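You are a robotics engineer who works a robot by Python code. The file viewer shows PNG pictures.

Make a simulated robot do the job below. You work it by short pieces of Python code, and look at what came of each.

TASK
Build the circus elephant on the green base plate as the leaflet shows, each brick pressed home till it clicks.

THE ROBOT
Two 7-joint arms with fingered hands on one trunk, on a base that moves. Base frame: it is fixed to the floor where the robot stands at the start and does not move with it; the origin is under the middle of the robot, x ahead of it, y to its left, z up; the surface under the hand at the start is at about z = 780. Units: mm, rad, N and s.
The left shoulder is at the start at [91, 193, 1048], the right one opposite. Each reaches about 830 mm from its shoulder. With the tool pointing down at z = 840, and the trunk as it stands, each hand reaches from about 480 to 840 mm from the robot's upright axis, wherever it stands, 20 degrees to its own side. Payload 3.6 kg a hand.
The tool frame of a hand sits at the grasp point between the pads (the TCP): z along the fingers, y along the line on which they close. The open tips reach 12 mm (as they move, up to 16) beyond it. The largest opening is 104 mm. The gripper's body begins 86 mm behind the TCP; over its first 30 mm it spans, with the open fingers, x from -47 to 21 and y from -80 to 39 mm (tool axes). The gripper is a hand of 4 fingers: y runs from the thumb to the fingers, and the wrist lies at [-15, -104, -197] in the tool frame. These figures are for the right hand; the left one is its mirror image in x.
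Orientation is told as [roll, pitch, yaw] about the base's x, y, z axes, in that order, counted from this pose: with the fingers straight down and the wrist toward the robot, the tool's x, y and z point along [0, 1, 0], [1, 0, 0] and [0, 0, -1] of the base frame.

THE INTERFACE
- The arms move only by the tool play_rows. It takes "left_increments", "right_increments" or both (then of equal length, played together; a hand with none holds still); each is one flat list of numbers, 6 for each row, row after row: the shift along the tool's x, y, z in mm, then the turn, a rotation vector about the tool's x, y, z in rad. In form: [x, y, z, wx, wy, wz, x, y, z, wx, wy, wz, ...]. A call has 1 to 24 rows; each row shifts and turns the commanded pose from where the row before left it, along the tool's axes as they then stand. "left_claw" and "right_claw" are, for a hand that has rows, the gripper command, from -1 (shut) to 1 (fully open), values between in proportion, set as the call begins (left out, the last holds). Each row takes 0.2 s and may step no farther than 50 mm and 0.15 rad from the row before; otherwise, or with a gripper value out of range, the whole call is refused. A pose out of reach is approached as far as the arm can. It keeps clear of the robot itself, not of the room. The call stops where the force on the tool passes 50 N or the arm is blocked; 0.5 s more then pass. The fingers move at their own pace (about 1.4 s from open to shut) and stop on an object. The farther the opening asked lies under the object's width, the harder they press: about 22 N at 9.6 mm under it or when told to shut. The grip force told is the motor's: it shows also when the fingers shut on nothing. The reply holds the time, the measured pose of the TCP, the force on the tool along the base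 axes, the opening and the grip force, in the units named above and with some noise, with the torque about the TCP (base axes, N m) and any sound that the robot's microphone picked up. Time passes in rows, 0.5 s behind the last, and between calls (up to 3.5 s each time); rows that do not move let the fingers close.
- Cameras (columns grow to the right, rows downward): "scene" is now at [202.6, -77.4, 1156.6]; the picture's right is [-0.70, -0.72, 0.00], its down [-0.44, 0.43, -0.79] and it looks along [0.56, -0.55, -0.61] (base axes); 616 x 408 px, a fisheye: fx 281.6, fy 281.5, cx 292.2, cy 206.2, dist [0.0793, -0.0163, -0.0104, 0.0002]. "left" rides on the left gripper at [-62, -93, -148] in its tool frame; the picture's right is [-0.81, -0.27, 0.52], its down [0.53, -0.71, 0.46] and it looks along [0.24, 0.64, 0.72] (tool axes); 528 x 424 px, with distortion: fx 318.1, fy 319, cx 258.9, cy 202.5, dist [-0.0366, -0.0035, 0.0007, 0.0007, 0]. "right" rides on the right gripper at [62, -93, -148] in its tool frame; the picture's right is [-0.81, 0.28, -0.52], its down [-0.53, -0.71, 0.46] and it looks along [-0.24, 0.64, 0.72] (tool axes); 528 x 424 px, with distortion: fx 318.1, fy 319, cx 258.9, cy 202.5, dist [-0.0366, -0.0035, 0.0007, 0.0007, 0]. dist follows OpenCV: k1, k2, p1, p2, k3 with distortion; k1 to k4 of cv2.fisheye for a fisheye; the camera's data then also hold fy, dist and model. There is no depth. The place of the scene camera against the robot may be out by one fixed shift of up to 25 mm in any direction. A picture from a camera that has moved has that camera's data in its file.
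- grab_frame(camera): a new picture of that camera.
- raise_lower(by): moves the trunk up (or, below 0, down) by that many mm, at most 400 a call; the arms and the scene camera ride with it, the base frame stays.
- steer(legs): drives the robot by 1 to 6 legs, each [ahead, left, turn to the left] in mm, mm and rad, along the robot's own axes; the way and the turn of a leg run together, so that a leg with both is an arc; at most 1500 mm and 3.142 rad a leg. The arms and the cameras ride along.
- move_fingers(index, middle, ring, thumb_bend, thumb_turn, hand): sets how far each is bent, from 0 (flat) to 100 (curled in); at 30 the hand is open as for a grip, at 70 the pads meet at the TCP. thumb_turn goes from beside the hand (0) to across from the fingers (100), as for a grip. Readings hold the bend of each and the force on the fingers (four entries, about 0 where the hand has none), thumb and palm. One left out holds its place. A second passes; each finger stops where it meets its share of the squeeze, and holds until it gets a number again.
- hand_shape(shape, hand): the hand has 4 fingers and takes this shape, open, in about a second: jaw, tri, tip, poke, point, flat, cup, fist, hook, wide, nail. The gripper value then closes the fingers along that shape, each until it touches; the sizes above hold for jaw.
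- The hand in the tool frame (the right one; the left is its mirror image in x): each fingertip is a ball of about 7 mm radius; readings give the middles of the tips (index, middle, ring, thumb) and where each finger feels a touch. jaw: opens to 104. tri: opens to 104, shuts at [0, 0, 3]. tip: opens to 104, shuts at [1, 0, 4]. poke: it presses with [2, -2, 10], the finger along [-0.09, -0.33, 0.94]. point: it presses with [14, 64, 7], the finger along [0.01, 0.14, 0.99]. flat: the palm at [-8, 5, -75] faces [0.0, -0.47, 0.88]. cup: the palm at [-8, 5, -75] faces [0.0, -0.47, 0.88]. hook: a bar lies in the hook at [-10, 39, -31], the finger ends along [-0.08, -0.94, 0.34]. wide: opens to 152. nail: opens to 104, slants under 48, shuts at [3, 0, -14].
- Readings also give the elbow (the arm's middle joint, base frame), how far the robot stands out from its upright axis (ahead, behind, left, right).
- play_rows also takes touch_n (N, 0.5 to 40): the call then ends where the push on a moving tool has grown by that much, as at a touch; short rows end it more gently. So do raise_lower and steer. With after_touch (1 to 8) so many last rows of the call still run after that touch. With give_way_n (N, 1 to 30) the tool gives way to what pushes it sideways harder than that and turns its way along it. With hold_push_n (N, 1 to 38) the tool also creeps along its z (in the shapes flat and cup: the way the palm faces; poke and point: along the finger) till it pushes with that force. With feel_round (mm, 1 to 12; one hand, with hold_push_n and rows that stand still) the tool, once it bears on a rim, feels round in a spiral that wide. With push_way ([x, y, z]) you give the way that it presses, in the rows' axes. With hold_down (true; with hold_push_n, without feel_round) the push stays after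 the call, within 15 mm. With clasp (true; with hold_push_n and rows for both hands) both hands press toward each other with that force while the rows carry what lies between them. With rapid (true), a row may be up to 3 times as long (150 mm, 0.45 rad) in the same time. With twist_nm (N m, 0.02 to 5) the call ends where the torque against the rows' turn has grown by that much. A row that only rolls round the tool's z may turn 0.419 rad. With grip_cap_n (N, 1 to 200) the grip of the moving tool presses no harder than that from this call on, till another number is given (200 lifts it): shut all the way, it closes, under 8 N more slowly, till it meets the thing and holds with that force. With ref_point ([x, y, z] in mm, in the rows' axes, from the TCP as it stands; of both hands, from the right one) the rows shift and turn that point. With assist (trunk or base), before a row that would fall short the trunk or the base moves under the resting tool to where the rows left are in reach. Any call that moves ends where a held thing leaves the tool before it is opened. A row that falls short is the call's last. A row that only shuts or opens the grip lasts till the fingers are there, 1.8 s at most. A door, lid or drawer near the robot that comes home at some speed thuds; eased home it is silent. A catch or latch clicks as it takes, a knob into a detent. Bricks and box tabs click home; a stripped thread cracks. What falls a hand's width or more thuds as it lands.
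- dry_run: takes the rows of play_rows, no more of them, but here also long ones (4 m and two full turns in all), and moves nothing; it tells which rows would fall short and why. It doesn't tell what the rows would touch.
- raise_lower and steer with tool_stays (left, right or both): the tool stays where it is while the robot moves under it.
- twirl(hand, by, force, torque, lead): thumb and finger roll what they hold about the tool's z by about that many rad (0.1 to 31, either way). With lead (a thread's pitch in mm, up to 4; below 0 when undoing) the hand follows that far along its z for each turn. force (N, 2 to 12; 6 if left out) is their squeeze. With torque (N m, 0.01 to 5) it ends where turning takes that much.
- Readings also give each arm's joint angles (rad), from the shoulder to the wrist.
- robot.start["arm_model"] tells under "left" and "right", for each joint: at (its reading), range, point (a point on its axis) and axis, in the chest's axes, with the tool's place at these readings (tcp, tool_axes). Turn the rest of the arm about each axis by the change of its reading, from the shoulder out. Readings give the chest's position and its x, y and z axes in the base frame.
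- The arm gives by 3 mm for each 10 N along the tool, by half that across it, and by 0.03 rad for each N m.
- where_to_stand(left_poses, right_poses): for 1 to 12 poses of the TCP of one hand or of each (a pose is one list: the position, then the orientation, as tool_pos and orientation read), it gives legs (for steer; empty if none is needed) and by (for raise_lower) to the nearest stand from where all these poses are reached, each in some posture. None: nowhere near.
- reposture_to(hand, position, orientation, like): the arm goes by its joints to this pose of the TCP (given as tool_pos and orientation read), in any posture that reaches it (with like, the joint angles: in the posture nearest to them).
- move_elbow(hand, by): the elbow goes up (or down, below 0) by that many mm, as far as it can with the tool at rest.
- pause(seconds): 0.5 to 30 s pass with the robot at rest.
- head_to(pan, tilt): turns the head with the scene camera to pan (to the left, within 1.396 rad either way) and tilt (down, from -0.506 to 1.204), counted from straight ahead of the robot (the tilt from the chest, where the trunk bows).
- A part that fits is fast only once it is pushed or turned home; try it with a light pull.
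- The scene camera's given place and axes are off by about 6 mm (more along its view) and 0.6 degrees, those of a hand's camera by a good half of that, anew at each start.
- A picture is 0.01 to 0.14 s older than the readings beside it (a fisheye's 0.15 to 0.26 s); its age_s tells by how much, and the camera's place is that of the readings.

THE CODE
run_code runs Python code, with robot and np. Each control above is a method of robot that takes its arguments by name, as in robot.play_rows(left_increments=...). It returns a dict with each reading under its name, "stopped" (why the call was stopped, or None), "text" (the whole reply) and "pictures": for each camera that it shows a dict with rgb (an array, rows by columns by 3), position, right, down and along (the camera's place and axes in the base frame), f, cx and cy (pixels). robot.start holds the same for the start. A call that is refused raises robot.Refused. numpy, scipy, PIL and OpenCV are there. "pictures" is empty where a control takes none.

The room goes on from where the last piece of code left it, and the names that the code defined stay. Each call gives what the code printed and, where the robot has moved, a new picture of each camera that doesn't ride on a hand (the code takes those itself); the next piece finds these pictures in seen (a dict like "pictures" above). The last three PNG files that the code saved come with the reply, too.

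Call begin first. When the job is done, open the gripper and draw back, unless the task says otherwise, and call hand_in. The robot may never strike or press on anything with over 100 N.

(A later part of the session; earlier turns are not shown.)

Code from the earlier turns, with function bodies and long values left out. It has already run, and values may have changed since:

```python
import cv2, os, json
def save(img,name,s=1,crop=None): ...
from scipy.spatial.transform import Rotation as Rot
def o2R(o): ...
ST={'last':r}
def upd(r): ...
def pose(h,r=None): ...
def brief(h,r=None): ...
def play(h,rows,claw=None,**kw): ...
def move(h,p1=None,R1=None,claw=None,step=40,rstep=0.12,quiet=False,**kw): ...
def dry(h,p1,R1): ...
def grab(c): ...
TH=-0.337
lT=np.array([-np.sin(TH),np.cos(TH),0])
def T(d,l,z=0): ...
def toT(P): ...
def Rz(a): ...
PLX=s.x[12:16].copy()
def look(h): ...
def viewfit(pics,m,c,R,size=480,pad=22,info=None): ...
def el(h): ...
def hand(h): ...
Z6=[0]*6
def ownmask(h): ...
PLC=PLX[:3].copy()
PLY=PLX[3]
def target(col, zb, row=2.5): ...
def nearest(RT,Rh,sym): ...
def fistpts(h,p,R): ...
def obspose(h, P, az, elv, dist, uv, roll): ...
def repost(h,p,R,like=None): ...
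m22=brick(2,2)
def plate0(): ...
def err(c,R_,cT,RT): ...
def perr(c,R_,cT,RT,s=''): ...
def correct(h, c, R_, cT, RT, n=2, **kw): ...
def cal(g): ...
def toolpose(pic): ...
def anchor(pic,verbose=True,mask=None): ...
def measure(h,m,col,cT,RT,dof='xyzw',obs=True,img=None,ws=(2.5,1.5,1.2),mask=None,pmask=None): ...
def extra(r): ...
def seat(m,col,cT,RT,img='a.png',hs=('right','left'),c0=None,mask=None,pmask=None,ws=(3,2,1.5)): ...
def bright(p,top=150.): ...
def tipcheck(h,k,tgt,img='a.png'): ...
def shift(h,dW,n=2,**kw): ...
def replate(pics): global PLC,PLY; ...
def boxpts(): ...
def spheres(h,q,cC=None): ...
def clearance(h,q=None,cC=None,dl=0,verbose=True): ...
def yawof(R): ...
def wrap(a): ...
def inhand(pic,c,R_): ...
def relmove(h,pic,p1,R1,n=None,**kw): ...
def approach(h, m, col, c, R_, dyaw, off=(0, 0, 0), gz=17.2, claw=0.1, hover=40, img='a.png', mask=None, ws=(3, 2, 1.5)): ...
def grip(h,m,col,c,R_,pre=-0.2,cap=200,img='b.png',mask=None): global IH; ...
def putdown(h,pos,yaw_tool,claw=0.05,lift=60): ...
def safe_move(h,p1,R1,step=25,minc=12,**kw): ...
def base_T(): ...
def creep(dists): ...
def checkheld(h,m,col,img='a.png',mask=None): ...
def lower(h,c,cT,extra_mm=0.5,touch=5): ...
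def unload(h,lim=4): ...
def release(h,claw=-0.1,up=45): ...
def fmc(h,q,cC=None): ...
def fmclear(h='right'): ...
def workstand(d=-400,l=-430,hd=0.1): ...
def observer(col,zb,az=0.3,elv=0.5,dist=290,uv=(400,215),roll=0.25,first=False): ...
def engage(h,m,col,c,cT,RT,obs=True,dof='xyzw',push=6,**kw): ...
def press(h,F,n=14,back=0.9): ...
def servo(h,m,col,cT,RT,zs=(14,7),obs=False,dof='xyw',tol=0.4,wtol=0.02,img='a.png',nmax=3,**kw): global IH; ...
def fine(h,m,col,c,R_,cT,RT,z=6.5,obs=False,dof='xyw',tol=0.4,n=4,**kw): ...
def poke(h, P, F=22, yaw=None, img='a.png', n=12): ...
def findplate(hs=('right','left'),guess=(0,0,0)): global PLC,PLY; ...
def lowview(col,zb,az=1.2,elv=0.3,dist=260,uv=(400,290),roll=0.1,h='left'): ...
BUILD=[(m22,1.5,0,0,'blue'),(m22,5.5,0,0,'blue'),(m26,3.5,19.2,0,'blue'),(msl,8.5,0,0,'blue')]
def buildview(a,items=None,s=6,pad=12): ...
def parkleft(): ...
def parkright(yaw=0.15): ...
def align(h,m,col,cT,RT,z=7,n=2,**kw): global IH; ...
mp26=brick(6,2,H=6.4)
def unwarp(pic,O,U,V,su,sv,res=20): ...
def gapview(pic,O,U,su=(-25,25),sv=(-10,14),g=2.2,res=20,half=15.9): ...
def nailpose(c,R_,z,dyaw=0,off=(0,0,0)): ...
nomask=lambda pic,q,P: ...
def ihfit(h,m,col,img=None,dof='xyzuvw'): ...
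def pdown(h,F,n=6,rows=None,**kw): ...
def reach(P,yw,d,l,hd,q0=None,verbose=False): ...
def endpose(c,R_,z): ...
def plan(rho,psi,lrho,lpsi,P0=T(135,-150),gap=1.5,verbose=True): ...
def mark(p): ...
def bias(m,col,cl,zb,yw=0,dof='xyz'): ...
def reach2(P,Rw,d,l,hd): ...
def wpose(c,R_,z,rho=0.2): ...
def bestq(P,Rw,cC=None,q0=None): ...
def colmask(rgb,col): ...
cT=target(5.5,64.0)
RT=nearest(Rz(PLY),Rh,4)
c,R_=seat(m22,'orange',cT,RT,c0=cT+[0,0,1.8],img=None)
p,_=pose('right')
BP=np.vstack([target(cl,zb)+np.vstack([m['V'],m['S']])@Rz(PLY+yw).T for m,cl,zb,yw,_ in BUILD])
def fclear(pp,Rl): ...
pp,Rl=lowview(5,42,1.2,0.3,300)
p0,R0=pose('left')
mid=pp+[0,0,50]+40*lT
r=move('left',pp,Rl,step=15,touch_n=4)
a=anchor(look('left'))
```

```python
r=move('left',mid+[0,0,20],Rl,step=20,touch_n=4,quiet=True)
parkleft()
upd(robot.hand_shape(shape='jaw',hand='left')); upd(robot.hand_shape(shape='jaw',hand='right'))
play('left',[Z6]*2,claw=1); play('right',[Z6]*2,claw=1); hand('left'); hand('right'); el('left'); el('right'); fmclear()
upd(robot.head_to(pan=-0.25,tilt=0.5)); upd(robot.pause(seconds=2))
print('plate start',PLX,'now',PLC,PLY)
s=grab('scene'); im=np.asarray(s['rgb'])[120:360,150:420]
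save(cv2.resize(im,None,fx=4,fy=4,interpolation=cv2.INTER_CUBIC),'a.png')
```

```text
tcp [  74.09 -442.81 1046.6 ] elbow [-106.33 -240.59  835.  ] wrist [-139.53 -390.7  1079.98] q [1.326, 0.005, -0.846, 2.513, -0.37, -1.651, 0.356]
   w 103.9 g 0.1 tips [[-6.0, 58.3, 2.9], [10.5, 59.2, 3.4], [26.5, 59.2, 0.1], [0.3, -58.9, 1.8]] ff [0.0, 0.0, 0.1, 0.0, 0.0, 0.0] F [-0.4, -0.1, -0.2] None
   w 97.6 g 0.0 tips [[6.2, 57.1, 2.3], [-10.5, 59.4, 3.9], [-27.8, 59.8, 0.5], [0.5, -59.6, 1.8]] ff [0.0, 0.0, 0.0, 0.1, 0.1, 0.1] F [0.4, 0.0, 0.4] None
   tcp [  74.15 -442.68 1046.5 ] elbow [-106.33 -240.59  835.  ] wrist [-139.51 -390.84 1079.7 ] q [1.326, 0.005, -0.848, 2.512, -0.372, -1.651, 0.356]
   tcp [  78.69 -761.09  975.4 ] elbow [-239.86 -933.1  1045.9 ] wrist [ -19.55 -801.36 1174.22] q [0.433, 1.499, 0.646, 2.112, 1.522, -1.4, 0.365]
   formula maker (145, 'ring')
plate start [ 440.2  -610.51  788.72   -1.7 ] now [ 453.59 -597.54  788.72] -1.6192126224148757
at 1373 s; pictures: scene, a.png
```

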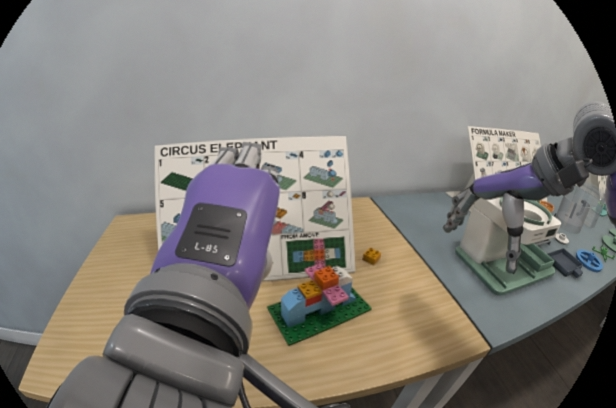

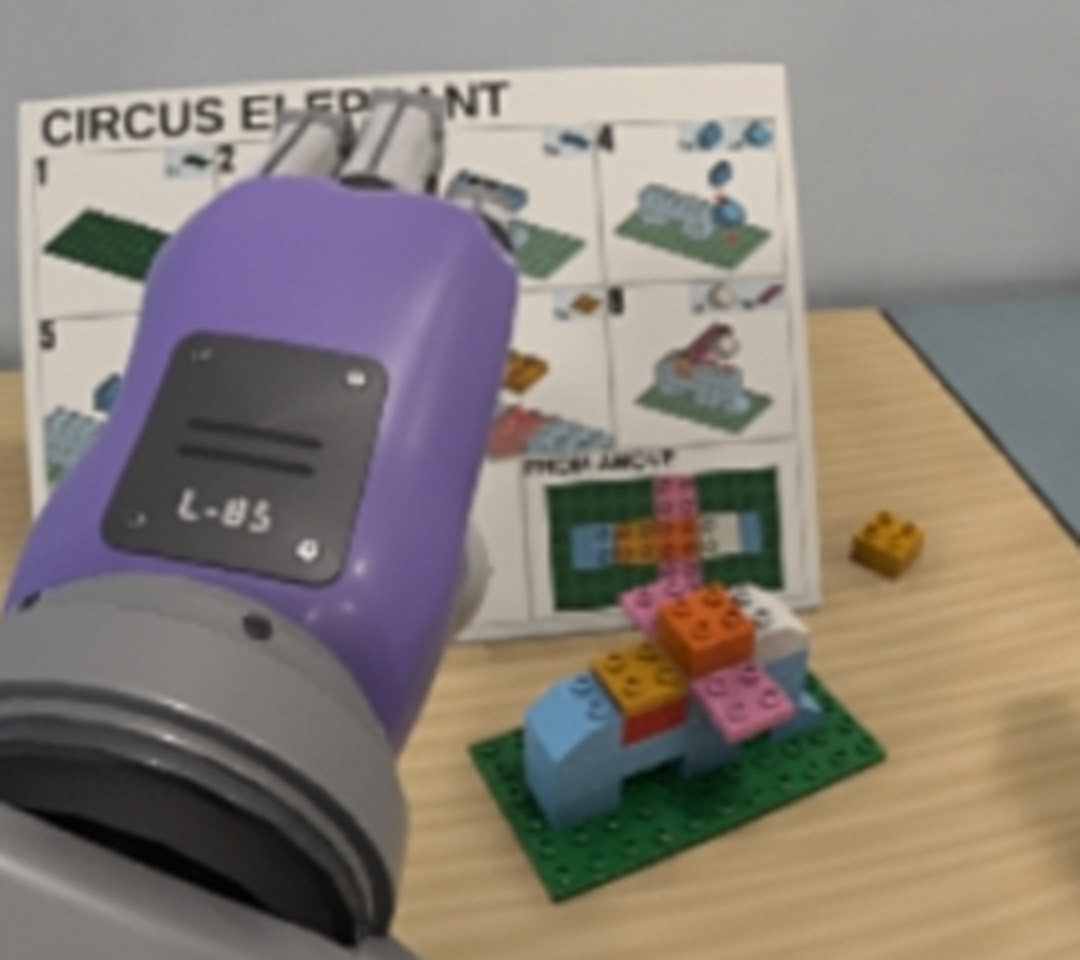

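```python
print(extra(ST['last']), ST['last'].get('stops so far'))
r=upd(robot.steer(legs=[[-150,0,0]])); print(r['stopped'])
x=ST['last']['robot x, y, heading']; P=np.array([x[0],x[1],0])+Rz(x[2])@[430,190,1000]
repost('left',P,o2R([0.1,-0.5,x[2]-0.9]),[1.45,1.76,-0.64,2.41,2.0,-0.46,-0.31]); el('left'); el('right')
upd(robot.head_to(pan=-0.2,tilt=0.45)); r=upd(robot.pause(seconds=2)); print(extra(r), r['left_wrist_force'], r['right_wrist_force'])
s=grab('scene'); im=np.asarray(s['rgb'])[130:330,180:400]
save(cv2.resize(im,None,fx=4.5,fy=4.5,interpolation=cv2.INTER_CUBIC),'a.png')
```

```text
{'stopped': None, 'stops so far': 2} 2
None
left t 1380.7 pos [263.2, -183.7, 1000.9] o [0.1, -0.499, -1.148] F [0.0, 0.7, 0.1] M [-0.01, -0.02, -0.02] w 103.9 g 0.2 stopped None []
   tcp [-136.22 -227.54 1000.9 ] elbow [-516.17   53.64 1095.4 ] wrist [-268.1   -95.94 1123.82] q [1.431, 1.735, -0.593, 2.403, 1.977, -0.503, -0.269]
   tcp [-136.22 -227.54 1000.9 ] elbow [-516.17   53.64 1095.4 ] wrist [-268.1   -95.94 1123.82] q [1.431, 1.735, -0.593, 2.403, 1.977, -0.503, -0.269]
   tcp [ -68.62 -774.03  976.5 ] elbow [-389.47 -948.22 1046.2 ] wrist [-167.18 -815.33 1173.45] q [0.435, 1.501, 0.649, 2.11, 1.525, -1.403, 0.367]
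{'stopped': None, 'stops so far': 2} [-0.5, 0.9, 0.7] [0.8, 0.2, 0.0]
at 1385 s; pictures: scene, a.png
```

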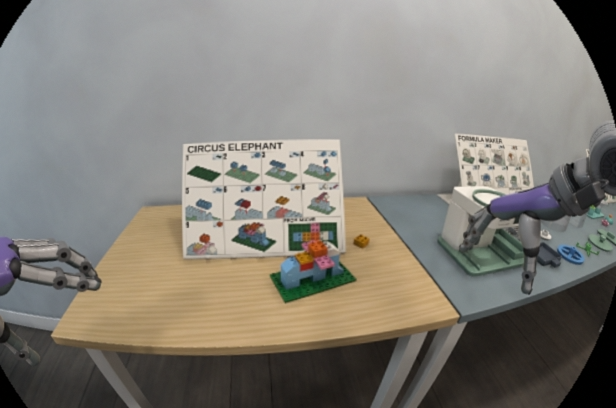

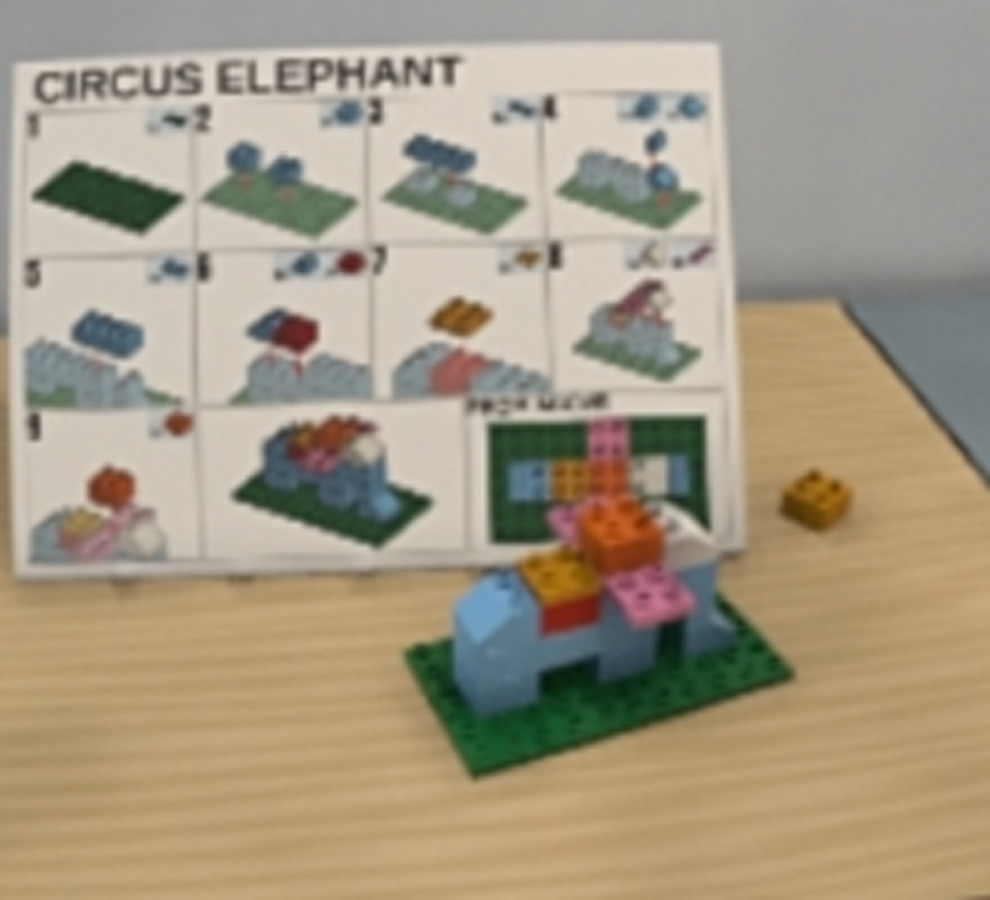

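Request:
hand_in()

```text
Handed in.
```

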